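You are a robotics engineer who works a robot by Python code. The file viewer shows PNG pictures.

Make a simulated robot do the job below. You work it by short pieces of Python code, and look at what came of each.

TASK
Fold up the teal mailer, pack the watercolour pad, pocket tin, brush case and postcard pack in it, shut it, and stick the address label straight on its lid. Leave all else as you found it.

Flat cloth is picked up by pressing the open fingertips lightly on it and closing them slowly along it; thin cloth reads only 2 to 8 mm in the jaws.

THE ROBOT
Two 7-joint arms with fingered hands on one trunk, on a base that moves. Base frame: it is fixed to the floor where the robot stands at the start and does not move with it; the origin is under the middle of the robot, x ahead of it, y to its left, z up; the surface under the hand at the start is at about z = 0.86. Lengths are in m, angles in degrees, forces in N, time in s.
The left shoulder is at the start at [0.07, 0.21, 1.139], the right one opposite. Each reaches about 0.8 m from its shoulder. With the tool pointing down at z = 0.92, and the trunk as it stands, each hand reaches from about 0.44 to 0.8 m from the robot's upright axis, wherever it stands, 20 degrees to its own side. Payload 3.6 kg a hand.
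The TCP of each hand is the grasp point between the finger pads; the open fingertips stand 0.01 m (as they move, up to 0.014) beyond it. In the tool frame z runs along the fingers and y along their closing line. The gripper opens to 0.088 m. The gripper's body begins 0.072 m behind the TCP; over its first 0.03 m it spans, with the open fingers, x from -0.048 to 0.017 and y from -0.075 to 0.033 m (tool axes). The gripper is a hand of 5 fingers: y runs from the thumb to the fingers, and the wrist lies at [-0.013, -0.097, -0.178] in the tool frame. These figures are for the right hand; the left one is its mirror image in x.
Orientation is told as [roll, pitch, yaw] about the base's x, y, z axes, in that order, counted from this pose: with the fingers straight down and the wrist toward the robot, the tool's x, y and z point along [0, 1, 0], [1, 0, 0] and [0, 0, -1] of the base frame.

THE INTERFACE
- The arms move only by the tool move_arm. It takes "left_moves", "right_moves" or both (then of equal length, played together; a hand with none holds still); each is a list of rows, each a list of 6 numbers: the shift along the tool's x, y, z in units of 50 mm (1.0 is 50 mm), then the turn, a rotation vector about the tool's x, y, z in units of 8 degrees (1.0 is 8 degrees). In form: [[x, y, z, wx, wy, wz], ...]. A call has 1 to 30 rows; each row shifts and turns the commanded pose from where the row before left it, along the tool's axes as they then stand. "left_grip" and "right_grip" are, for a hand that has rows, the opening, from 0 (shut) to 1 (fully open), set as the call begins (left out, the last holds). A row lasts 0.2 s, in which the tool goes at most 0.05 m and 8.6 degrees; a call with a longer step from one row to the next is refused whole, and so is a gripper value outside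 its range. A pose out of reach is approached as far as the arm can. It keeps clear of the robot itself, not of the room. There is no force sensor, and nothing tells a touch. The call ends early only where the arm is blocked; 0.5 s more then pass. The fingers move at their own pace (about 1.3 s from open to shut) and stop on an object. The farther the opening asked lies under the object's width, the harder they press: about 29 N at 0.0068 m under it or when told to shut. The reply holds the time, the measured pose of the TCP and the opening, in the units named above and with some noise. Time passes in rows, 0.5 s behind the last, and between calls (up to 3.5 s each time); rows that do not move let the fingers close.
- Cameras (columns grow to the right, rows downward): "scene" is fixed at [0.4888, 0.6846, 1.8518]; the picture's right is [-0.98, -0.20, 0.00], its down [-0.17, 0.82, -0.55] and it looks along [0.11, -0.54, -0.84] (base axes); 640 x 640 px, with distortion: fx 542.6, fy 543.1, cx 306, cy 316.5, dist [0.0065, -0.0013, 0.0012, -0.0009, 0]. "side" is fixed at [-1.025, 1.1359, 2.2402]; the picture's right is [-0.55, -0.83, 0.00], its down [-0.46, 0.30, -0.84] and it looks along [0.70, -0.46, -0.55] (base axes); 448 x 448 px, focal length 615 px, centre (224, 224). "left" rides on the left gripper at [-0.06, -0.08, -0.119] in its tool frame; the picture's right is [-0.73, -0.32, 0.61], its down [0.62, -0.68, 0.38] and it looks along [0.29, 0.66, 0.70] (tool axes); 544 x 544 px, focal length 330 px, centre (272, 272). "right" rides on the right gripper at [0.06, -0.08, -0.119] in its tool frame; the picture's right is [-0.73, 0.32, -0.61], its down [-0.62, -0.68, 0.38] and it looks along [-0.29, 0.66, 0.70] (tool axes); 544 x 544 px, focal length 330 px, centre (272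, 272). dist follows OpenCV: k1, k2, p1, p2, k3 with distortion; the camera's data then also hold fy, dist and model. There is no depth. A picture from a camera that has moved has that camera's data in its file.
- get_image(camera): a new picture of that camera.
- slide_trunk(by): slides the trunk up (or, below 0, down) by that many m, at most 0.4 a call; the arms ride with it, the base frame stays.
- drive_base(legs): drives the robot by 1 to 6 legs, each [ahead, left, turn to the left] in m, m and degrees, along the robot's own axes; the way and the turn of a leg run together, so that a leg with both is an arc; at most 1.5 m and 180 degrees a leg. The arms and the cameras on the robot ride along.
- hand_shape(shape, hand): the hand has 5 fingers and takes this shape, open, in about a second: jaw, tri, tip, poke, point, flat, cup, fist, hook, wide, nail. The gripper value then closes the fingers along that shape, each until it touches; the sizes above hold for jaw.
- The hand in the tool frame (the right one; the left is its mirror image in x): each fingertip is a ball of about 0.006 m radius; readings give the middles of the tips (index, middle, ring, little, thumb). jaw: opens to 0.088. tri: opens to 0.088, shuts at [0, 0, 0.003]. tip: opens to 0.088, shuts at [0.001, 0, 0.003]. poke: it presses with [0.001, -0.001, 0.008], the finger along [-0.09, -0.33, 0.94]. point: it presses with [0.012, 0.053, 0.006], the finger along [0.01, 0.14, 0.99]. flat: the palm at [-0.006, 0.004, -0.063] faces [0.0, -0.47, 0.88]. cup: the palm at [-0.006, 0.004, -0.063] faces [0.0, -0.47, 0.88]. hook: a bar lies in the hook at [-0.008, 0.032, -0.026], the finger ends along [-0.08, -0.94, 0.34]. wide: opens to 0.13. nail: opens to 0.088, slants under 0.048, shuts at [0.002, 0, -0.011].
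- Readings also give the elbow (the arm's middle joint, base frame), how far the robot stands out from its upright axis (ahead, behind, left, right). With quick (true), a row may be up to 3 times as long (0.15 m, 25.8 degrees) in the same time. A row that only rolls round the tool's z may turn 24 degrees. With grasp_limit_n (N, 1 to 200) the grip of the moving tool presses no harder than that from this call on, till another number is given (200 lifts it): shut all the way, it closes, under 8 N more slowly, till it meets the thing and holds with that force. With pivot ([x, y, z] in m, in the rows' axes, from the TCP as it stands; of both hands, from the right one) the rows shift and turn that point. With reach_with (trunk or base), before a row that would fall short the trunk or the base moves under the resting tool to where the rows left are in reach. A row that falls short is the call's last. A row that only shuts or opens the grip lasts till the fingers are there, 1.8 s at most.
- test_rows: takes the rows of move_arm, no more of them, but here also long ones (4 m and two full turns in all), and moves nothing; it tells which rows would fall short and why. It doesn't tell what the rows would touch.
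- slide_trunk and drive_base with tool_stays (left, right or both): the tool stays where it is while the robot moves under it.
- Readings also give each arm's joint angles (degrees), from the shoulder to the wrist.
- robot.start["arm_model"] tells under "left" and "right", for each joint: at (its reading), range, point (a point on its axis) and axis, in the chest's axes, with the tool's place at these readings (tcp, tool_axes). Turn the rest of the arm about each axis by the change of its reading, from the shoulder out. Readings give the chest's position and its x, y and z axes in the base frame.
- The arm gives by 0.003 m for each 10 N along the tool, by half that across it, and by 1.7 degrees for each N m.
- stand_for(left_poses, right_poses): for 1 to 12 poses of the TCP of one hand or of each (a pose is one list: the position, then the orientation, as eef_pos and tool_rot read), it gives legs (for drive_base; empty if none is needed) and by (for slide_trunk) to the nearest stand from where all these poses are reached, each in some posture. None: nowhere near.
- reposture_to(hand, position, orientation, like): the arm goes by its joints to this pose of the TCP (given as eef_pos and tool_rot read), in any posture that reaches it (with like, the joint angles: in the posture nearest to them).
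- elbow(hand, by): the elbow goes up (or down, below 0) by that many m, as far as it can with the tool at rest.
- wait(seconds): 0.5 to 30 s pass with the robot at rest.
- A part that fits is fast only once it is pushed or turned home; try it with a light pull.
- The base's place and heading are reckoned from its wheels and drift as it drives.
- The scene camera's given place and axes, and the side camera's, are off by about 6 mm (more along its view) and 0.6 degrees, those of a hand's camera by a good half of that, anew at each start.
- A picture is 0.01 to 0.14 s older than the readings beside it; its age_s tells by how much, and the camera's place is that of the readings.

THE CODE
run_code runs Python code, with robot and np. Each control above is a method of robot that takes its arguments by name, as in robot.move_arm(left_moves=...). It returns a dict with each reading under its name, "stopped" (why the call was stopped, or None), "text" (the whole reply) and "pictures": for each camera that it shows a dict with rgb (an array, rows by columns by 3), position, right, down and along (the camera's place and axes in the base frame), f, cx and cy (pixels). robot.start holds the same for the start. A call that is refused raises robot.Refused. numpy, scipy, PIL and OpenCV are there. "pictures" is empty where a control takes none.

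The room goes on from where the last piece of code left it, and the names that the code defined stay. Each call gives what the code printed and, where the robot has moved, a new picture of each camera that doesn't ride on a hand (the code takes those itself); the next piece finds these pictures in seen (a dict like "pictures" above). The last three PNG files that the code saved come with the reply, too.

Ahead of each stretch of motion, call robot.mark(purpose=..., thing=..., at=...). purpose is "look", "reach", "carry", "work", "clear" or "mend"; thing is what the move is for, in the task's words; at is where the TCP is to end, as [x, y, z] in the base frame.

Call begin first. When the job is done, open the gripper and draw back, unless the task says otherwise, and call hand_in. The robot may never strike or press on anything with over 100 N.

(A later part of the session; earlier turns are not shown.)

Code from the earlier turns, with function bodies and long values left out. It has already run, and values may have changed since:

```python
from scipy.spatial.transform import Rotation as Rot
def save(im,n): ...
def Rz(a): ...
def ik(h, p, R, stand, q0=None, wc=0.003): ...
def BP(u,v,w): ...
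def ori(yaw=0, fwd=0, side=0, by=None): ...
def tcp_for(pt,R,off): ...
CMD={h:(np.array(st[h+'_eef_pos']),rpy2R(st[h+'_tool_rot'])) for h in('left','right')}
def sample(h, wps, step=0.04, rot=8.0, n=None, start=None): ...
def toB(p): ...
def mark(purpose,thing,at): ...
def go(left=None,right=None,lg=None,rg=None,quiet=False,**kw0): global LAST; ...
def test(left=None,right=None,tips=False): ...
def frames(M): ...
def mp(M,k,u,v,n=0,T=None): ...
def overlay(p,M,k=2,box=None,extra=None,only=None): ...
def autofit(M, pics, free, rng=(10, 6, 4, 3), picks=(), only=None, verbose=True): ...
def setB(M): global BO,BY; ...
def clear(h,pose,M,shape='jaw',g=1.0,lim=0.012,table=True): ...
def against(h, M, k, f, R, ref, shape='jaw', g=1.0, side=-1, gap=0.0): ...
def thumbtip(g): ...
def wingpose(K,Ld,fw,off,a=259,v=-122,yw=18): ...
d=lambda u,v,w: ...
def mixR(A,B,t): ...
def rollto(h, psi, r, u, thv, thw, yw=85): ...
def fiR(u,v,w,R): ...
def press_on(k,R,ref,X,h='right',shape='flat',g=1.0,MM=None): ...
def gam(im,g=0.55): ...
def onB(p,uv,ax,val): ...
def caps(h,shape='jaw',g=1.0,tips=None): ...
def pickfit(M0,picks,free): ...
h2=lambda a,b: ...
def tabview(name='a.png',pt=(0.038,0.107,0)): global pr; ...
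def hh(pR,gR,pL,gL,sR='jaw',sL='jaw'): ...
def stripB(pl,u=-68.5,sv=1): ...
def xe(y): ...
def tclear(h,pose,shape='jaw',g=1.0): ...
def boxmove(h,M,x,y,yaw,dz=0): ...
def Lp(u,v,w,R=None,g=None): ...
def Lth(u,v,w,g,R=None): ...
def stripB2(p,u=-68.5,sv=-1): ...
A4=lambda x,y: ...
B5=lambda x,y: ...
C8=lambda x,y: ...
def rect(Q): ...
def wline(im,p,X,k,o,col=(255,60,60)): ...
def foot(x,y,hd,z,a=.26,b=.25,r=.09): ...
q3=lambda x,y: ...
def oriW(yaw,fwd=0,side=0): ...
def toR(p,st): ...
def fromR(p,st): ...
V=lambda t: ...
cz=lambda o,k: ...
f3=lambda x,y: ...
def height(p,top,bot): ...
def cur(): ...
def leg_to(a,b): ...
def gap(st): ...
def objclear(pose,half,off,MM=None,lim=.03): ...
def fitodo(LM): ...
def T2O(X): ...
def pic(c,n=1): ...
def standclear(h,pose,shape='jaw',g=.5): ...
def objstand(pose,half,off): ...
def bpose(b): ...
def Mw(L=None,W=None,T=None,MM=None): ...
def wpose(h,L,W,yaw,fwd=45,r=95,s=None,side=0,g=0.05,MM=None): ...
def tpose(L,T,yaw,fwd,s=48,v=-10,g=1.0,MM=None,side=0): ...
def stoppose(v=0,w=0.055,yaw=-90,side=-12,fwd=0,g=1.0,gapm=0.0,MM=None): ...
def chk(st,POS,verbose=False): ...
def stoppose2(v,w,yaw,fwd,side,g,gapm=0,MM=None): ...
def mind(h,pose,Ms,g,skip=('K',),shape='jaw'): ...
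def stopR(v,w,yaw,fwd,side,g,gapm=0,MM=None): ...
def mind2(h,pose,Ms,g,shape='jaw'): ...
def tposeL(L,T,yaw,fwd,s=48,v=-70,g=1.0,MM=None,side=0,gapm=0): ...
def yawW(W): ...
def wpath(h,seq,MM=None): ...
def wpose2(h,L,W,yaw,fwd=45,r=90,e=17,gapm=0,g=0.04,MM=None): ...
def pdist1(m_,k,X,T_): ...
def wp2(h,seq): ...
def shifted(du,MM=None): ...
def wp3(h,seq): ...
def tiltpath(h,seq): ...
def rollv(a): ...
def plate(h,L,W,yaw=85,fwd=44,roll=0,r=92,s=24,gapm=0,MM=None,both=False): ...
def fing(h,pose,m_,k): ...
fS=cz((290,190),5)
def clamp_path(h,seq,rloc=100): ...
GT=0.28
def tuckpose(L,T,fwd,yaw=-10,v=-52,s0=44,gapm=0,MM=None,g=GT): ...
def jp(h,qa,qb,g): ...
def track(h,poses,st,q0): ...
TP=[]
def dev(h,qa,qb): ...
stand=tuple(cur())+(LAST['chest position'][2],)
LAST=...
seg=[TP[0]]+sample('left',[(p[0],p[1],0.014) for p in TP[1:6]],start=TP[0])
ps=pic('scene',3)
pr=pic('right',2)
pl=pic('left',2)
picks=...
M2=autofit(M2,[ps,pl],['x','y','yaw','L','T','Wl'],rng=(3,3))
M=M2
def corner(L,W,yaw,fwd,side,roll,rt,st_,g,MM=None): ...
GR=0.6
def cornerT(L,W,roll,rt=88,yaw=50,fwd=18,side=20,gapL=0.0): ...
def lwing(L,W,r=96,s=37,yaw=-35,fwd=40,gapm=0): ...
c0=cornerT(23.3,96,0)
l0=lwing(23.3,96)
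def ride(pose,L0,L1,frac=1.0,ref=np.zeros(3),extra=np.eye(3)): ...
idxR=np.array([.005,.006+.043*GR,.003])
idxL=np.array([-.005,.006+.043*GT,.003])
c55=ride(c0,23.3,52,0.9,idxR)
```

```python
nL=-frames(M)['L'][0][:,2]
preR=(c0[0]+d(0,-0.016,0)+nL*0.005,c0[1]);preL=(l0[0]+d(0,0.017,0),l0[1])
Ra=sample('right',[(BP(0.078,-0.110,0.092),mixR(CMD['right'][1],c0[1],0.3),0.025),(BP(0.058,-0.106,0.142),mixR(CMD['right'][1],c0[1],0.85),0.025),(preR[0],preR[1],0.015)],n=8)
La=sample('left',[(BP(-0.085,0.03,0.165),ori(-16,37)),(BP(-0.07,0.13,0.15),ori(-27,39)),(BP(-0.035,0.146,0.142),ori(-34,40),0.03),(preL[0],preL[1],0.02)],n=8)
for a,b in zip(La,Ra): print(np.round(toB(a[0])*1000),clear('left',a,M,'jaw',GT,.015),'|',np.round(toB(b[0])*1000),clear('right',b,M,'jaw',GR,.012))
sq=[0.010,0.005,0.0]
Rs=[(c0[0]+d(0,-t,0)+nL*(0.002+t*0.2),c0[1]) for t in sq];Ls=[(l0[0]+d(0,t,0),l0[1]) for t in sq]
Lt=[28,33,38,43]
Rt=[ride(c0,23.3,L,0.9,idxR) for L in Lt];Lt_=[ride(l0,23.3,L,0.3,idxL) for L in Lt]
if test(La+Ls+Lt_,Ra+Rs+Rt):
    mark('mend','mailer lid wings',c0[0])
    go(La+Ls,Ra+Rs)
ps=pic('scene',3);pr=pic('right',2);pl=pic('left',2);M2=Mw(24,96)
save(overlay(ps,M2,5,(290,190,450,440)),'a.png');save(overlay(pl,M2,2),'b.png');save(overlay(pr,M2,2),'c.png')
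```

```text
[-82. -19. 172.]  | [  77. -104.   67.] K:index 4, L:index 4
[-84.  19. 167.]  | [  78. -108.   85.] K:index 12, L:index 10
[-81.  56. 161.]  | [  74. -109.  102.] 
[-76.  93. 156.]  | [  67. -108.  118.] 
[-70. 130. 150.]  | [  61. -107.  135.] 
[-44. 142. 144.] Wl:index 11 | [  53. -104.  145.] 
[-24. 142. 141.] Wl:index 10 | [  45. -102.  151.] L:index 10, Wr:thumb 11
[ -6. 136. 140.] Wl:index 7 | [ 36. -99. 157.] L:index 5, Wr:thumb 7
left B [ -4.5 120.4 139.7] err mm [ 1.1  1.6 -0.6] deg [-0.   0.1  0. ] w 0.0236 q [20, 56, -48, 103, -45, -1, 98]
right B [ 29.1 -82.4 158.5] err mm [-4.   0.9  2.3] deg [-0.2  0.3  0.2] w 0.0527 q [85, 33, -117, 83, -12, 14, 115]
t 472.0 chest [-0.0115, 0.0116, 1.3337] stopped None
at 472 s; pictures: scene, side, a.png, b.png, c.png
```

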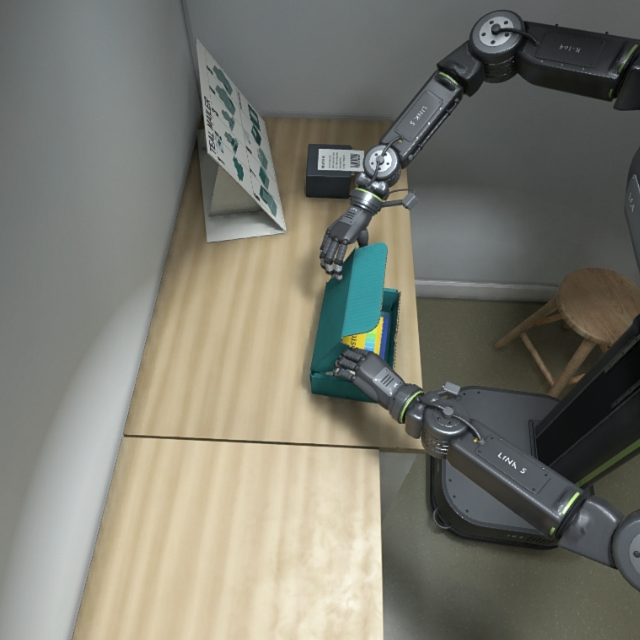

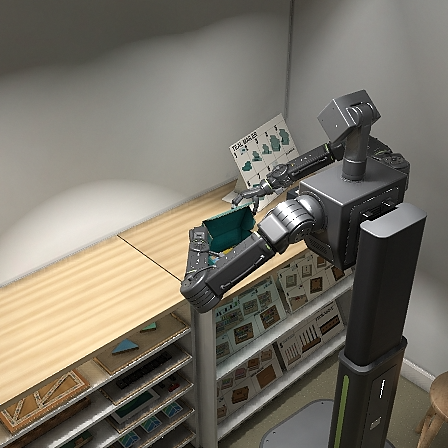

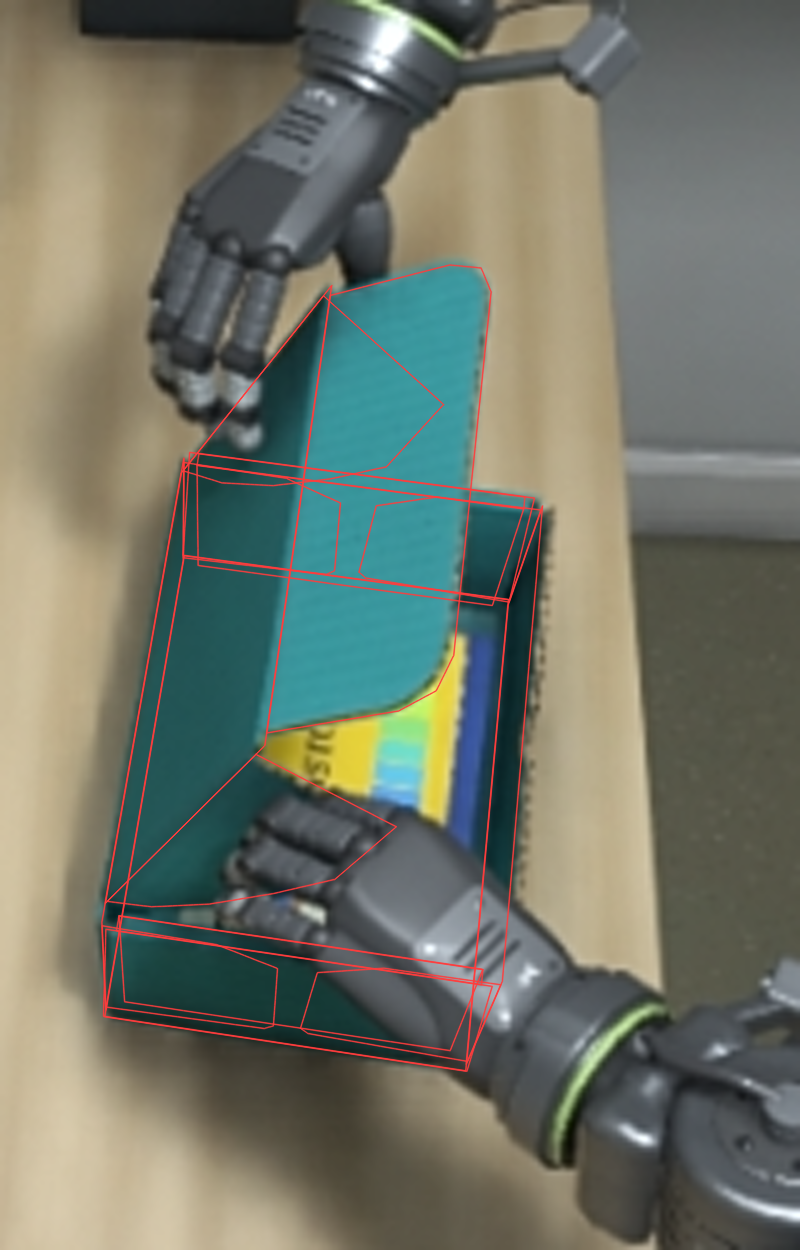

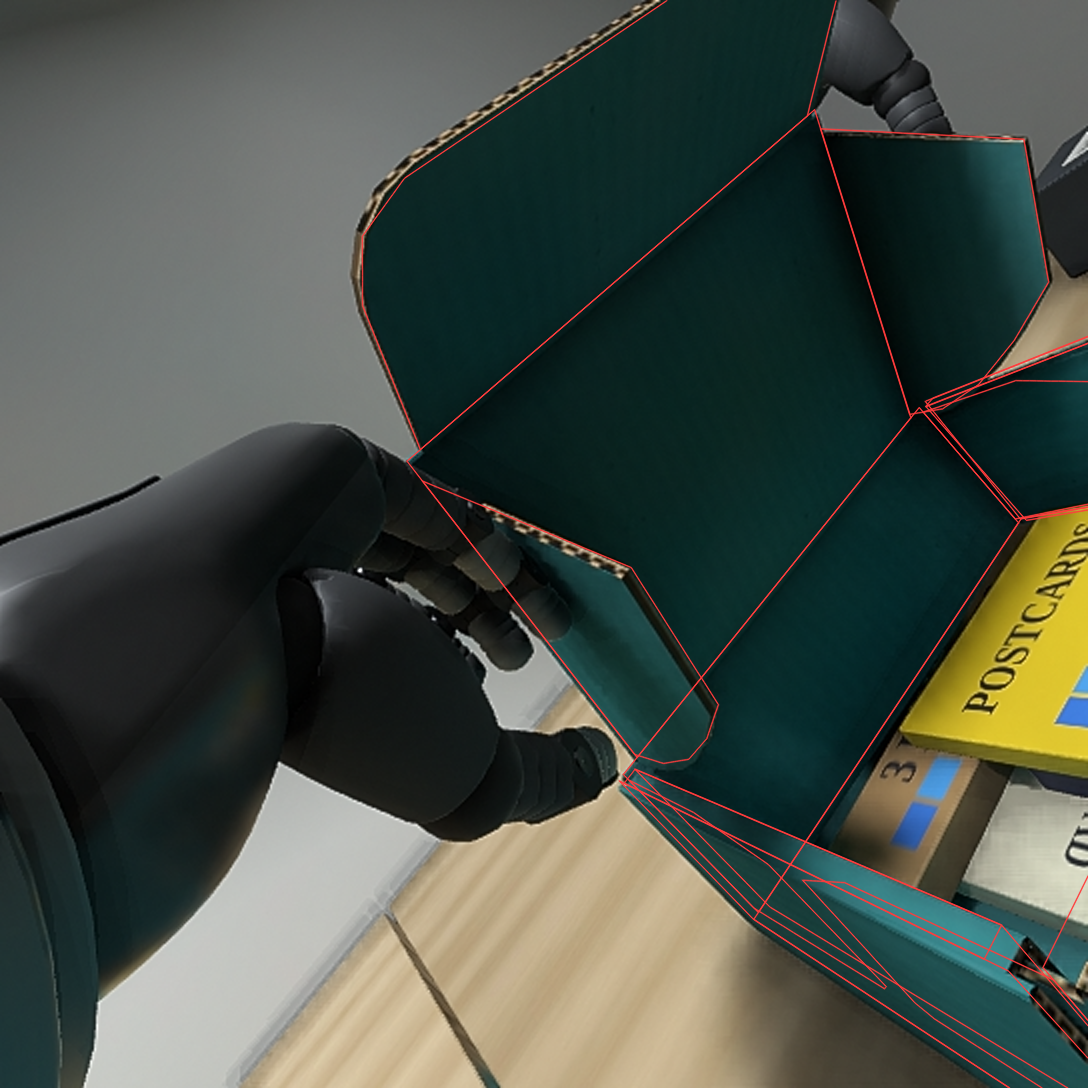

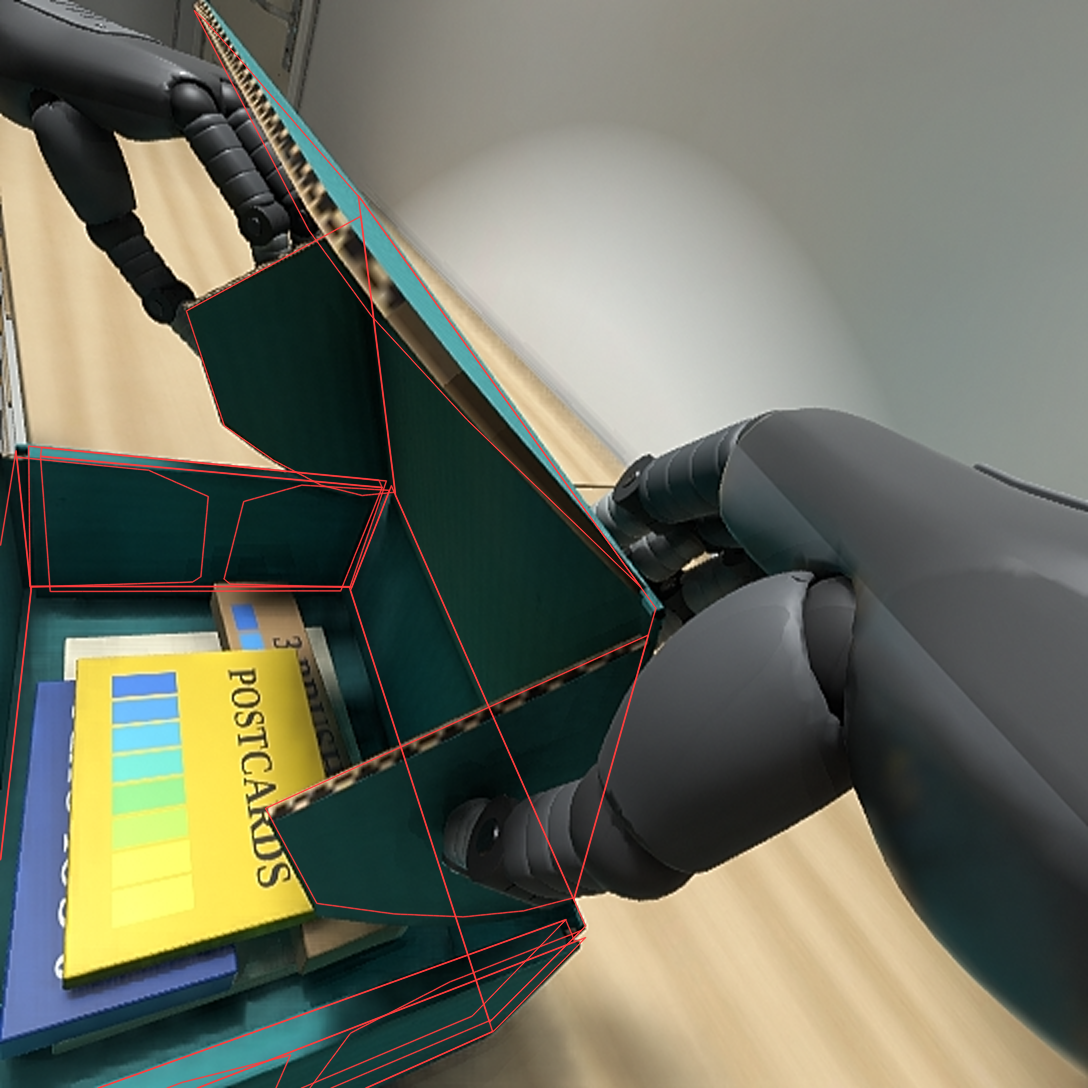

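```python
Lt=[27,32,37,42,47]
c0b=(c0[0]+d(0.002,0,-0.001),c0[1])
Rt=[ride(c0b,23.3,L,0.9,idxR) for L in Lt];Lt_=[ride(l0,23.3,L,0.3,idxL) for L in Lt]
mark('work','mailer lid',Rt[-1][0])
if test(Lt_,Rt): go(Lt_,Rt)
ps=pic('scene',3);pr=pic('right',2);pl=pic('left',2);M2=Mw(47,96)
save(overlay(ps,M2,5,(290,190,450,440)),'a.png');save(overlay(pl,M2,2),'b.png');save(overlay(pr,M2,2),'c.png')
```

```text
left B [-30.1 119.8 104.1] err mm [-1.3  1.  -0.5] deg [0.1 0.3 0.2] w 0.0237 q [-3, 39, -21, 100, -55, 13, 84]
right B [  1.3 -83.7 134.4] err mm [-2.6 -0.5  2.8] deg [-0.2 -0.1 -0. ] w 0.0507 q [65, 42, -99, 96, -25, -3, 95]
t 473.7 chest [-0.0111, 0.0113, 1.3331] stopped None
at 474 s; pictures: scene, side, a.png, b.png, c.png
```

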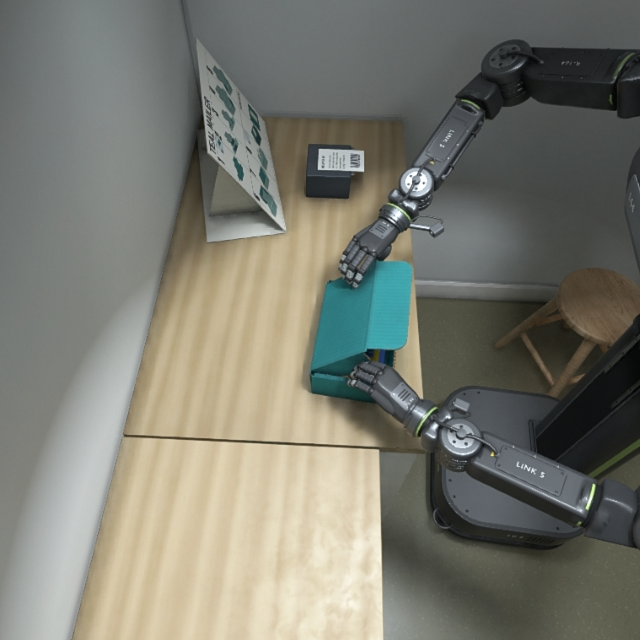

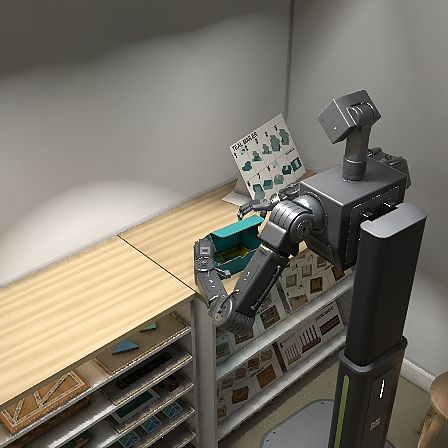

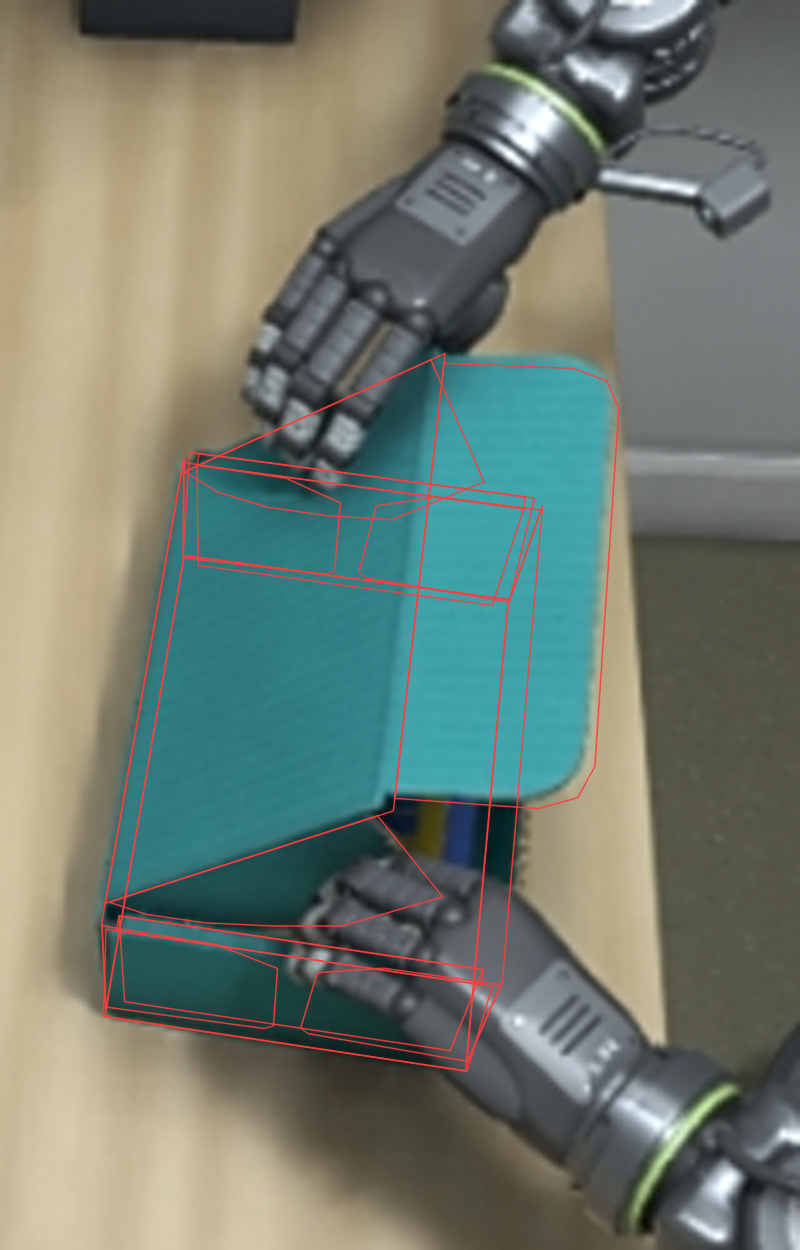

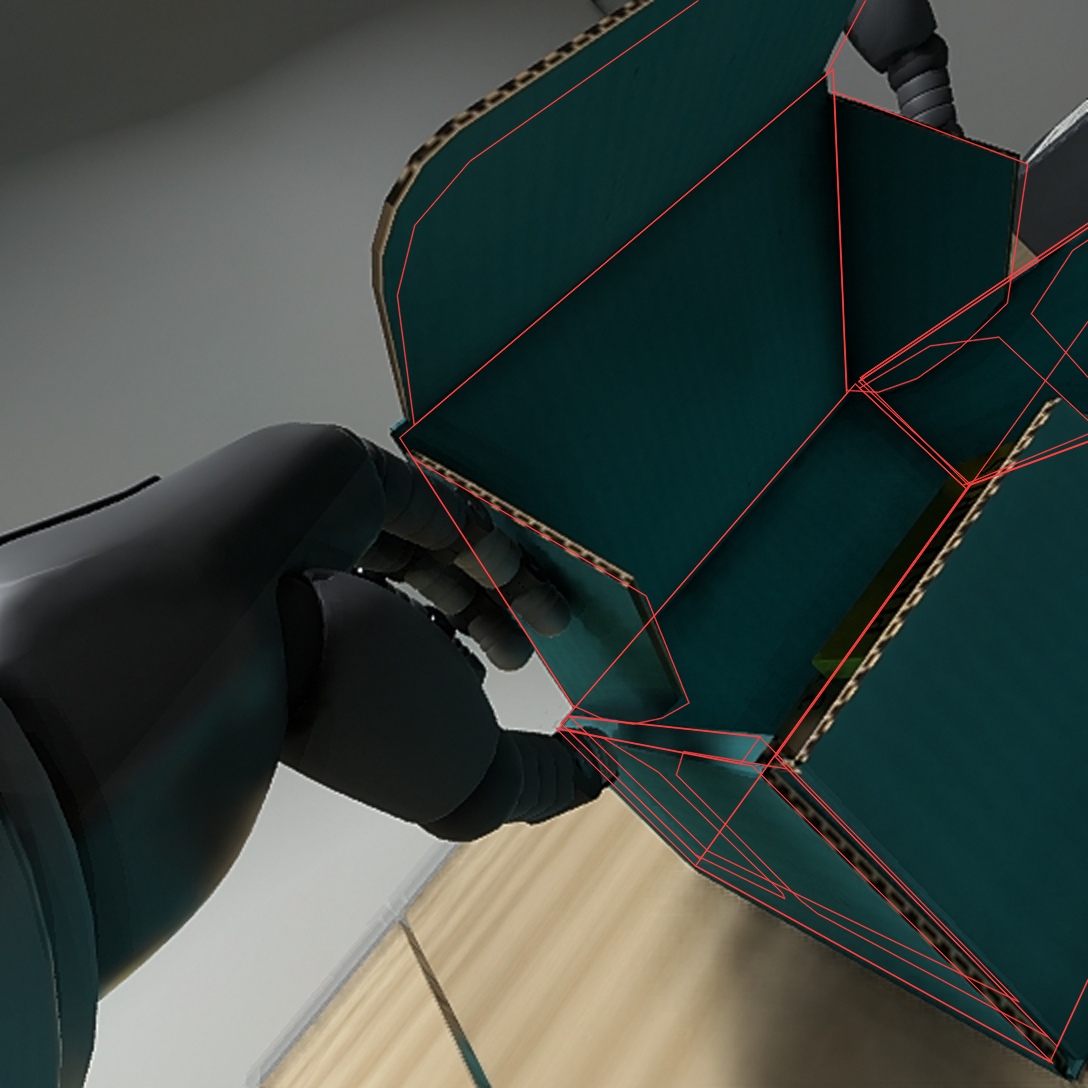

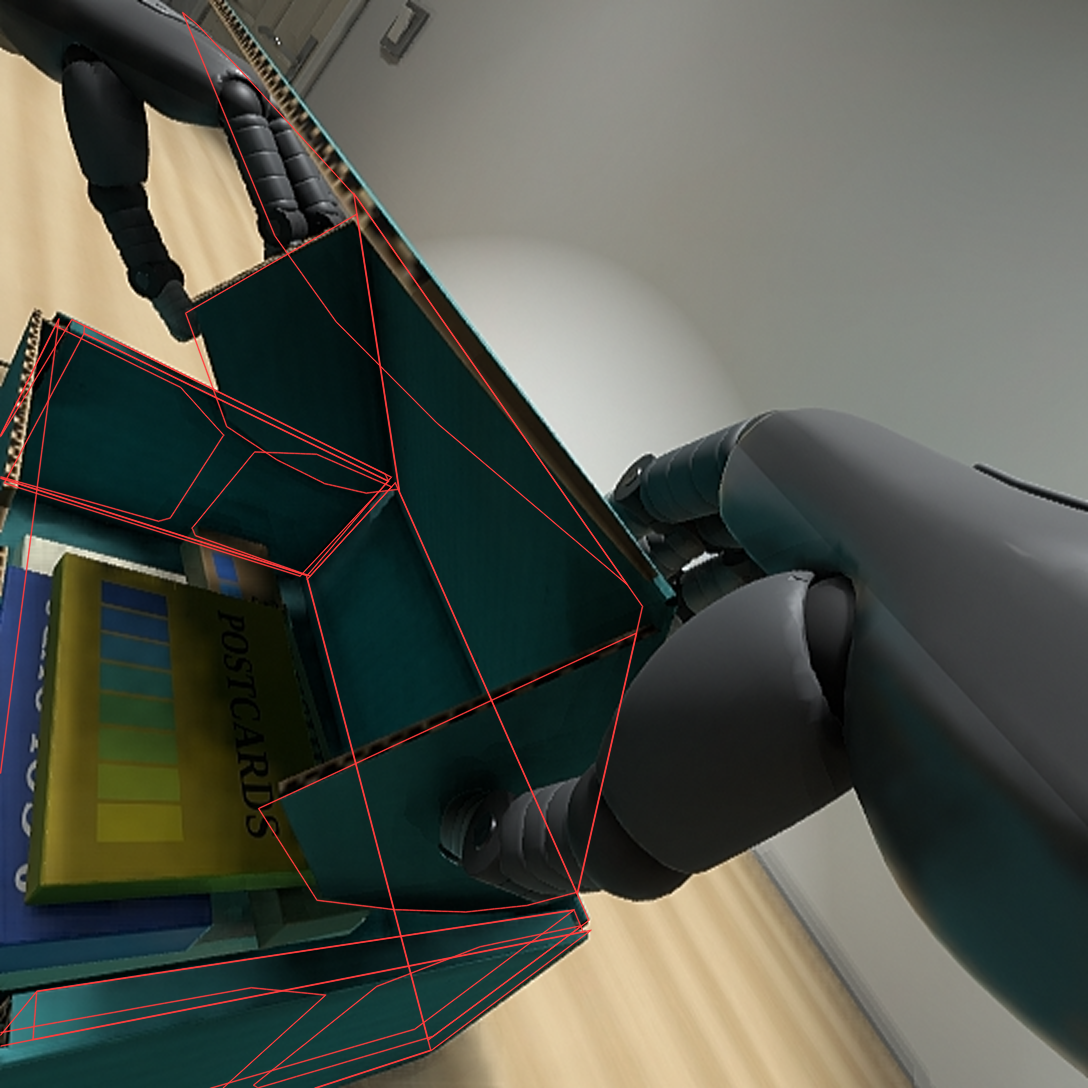

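```python
cR=CMD['right']
def ride2(pose,L0,L1,frac,yw,dfw):
    p1,R1=ride(pose,L0,L1,frac,idxR,Rz(yw));X=p1+R1@idxR;R2_=R1@Rot.from_euler('x',-dfw,degrees=True).as_matrix();return (X-R2_@idxR,R2_)
dn=[(49,.5,5,0),(54,.4,10,-1),(60,.3,14,-4),(66,.2,17,-8),(72,.15,19,-12)]
up=[(66,.2,19,-10),(59,.2,19,-7),(53,.2,19,-4),(47,.2,19,-2),(42,.4,19,0),(37,.6,19,0),(32,.7,19,0)]
Rr=[ride2(cR,47,*x) for x in dn+up]
for x,b in zip(dn+up,Rr): print(x[0],np.round(toB(b[0])*1000),np.round(toB(b[0]+b[1]@thumbtip(GR))*1000),clear('right',b,Mw(x[0],87),'jaw',GR,.012))
pL,RL_=CMD['left']
Ll=[(pL+d(0,0.006,0),RL_),(pL+d(-0.002,0.018,0.003),RL_)]
Ll+=sample('left',[(BP(-0.05,0.155,0.16),ori(-30,39)),(BP(-0.066,0.14,0.225),ori(-24,38))],start=Ll[-1],n=8)
print([mind('left',b,[Mw(L,87) for L in(33,45,60,72)],GT,skip=()) for b in Ll[2:]])
if test(Ll,Rr):
    mark('work','mailer lid',Rr[4][0])
    go(Ll[:5],Rr[:5],quiet=True)
    ps=pic('scene',1);save(overlay(ps,Mw(71,87),5,(290,190,450,440)),'a.png')
    go(Ll[5:],Rr[5:])
ps=pic('scene',3);pr=pic('right',2);pl=pic('left',2);M2=Mw(38,87)
save(overlay(ps,M2,5,(290,190,450,440)),'b.png');save(overlay(pl,M2,2),'c.png')
```

```text
49 [  4. -84. 129.] [  -8. -108.  111.] L:index 1, Wr:thumb -3
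54 [  1. -85. 124.] [  -8. -110.  105.] L:index 2, Wr:thumb -1
60 [ -3. -86. 118.] [ -11. -113.  100.] L:index 2, Wr:thumb 1
66 [ -7. -87. 112.] [ -14. -115.   96.] L:index 2, Wr:thumb 4
72 [-11. -87. 105.] [ -17. -117.   92.] L:index 2, Wr:thumb 6, Ar:thumb 10, Br:thumb 10
66 [ -6. -87. 113.] [ -12. -116.   98.] L:index 2, Wr:thumb 5
59 [ -0. -87. 121.] [  -6. -115.  105.] L:index 2, Wr:thumb 4
53 [  6. -86. 127.] [   0. -114.  110.] L:index 2, Wr:thumb 3
47 [ 13. -86. 133.] [   7. -113.  115.] L:index 2, Wr:thumb 2
42 [ 19. -85. 137.] [  12. -112.  119.] L:index 2, Wr:thumb 1
37 [ 25. -86. 142.] [  17. -113.  125.] L:index 2, Wr:thumb 2
32 [ 32. -86. 147.] [  22. -114.  132.] L:index 2, Wr:thumb 3
[(np.float64(0.016201547422872283), 'Wl:index'), (np.float64(0.021680499315526493), 'Wl:index'), (np.float64(0.030131016842086543), 'Wl:index'), (np.float64(0.036416387562929906), 'L:index'), (np.float64(0.03477336807066888), 'T:index'), (np.float64(0.03172209378601347), 'T:index'), (np.float64(0.028764228464339264), 'T:index'), (np.float64(0.03217787750446288), 'T:index')]
left B [-65.  140.6 224.4] err mm [ 1.   0.6 -0.6] deg [0.4 0.2 0. ] w 0.0236 q [23, 76, -54, 131, -23, -28, 89]
right B [ 30.2 -84.1 147.4] err mm [-1.4  2.   0.6] deg [-0.3 -0.2  0. ] w 0.0529 q [73, 32, -100, 71, -25, 35, 100]
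t 478.1 chest [-0.0107, 0.013, 1.3336] stopped None
at 478 s; pictures: scene, side, a.png, b.png, c.png
```

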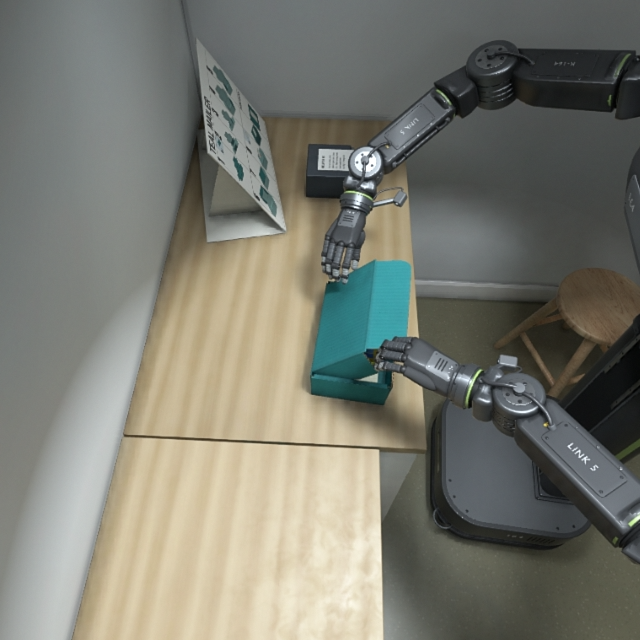

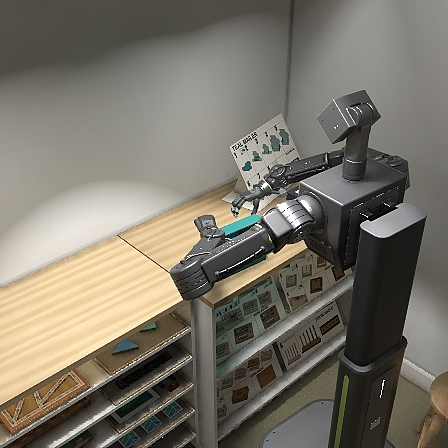

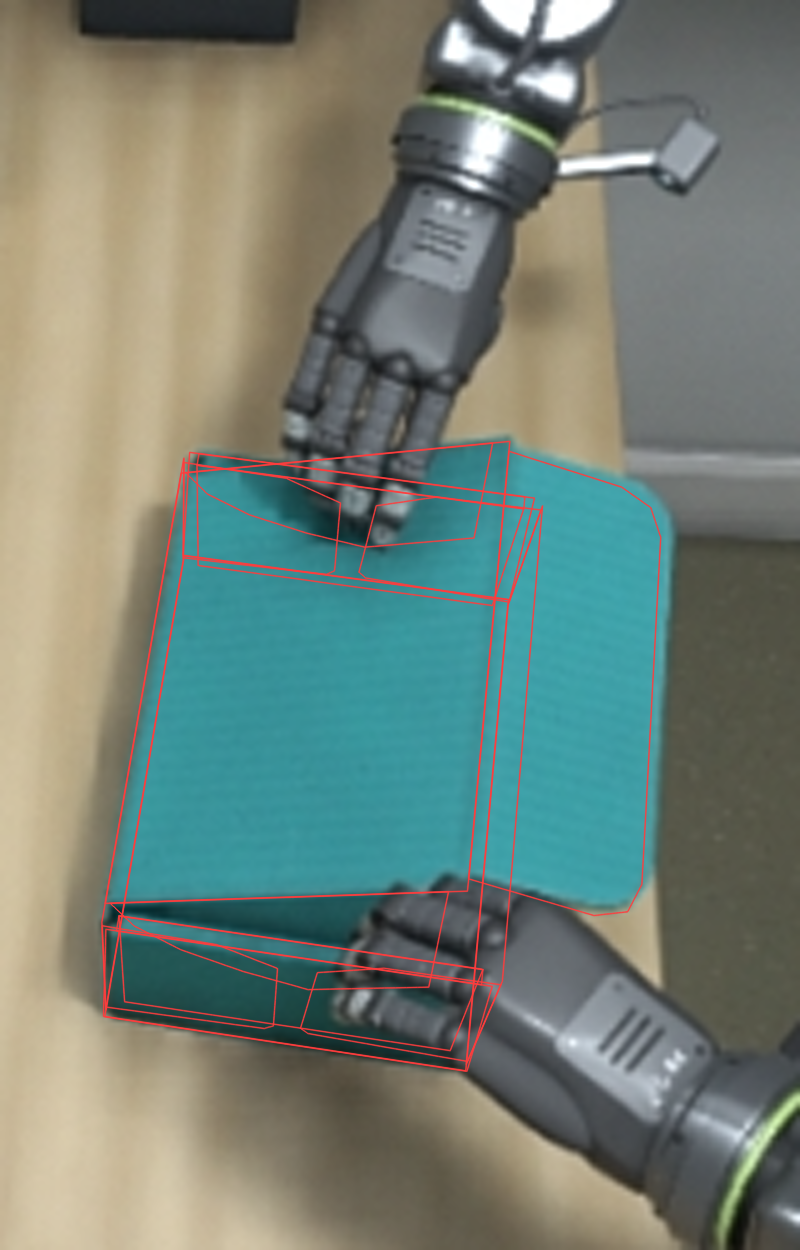

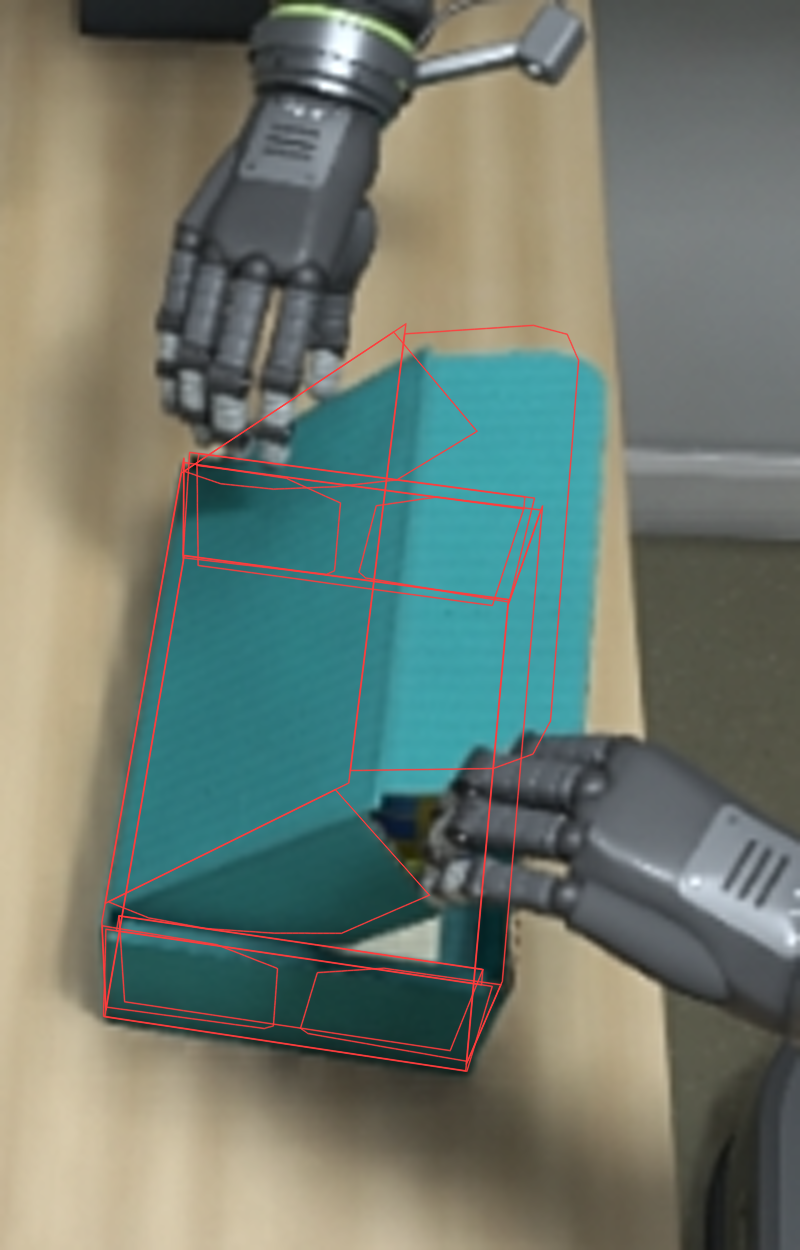

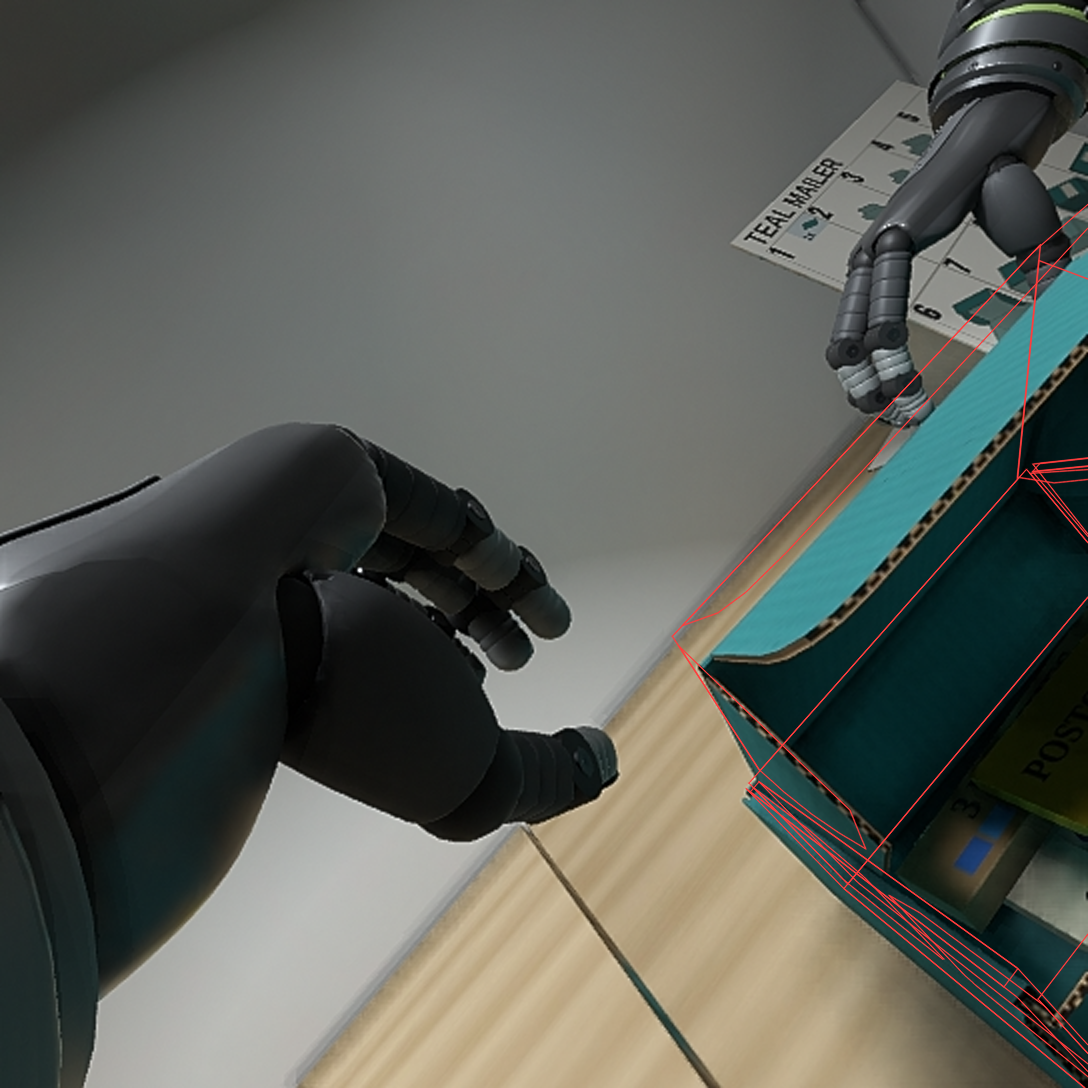

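```python
picks=[(ps,'L',(287,102.5),fS(374,802)),(ps,'L',(287,-102.5),fS(428,348)),(ps,'T',(354,-79),fS(606,400)),(ps,'base',(-72,113),fS(466,1075)),(pl,'L',(287,102.5),h2(702,660)),(pl,'Wl',(256,168.5),h2(888,846))]
M2=pickfit(Mw(44,87,35),picks,['y','L','T'])
M2=autofit(M2,[ps,pl,pr],['x','y','yaw','L','T'],rng=(3,3));M=M2;setB(M)
save(overlay(ps,M,5,(290,190,450,440)),'a.png');save(overlay(pl,M,2),'b.png');save(overlay(pr,M,2),'c.png')
L1,T1=M['L'],M['T']
TS=[(L1,T1,22),(L1+2,T1+9,28),(50,54,34),(52,64,41),(53,74,46),(53,84,50),(53,94,52),(53,104,54),(54,112,55)]
TP=[]
for L,T,f in TS:
    p_=tuckpose(L,T,f,v=-58,s0=45);TP.append(p_);print(round(L),round(T),np.round(toB(p_[0])*1000),tuckpose.info,clear('left',p_,Mw(L,86,T),'jaw',GT,0.008))
```

```text
{'y': 0.1065, 'L': 44.0346, 'T': 40.683} [ 1.  -0.   0.9 -0.9  0.1 -0.  -0.1 -1.   0.9  1.  -1.5 -0.7]
{'x': np.float64(0.5138), 'y': np.float64(0.1089), 'yaw': np.float64(2.7), 'L': np.float64(43.5), 'T': np.float64(35.2)} n {'base': 36, 'F': 31, 'K': 66, 'L': 121, 'T': 89, 'Wl': 52, 'bl': 7, 'fl': 17, 'Al': 69, 'Wr': 32, 'br': 2, 'Ar': 10, 'Br': 1, 'Bl': 16, 'Cl': 10} med 0.57
44 35 [-75. -57. 191.] ('index', [329.0, -65.0, -7.0], 'thumb 6', [359.0, -54.0, 14.0]) T:index -0
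46 44 [-80. -57. 178.] ('middle', [326.0, -51.0, -7.0], 'thumb 5', [360.0, -54.0, 11.0]) T:middle -0
50 54 [-87. -57. 159.] ('middle', [325.0, -51.0, -7.0], 'thumb 2', [361.0, -55.0, 6.0]) T:middle -0
52 64 [-87. -57. 145.] ('middle', [325.0, -51.0, -7.0], 'thumb 1', [362.0, -55.0, 3.0]) T:middle -0
53 74 [-85. -57. 135.] ('middle', [324.0, -51.0, -7.0], 'thumb 1', [362.0, -55.0, -1.0]) T:middle -0
53 84 [-81. -58. 129.] ('middle', [324.0, -51.0, -7.0], 'thumb 2', [362.0, -56.0, -5.0]) T:middle -0
53 94 [-76. -58. 124.] ('middle', [323.0, -51.0, -7.0], 'thumb 5', [361.0, -56.0, -11.0]) T:middle -0
53 104 [-70. -58. 120.] ('middle', [322.0, -51.0, -7.0], 'thumb 9', [360.0, -56.0, -16.0]) T:middle -0
54 112 [-67. -58. 115.] ('middle', [322.0, -51.0, -7.0], 'thumb 14', [357.0, -56.0, -21.0]) T:middle -0
at 478 s; pictures: a.png, b.png, c.png
```

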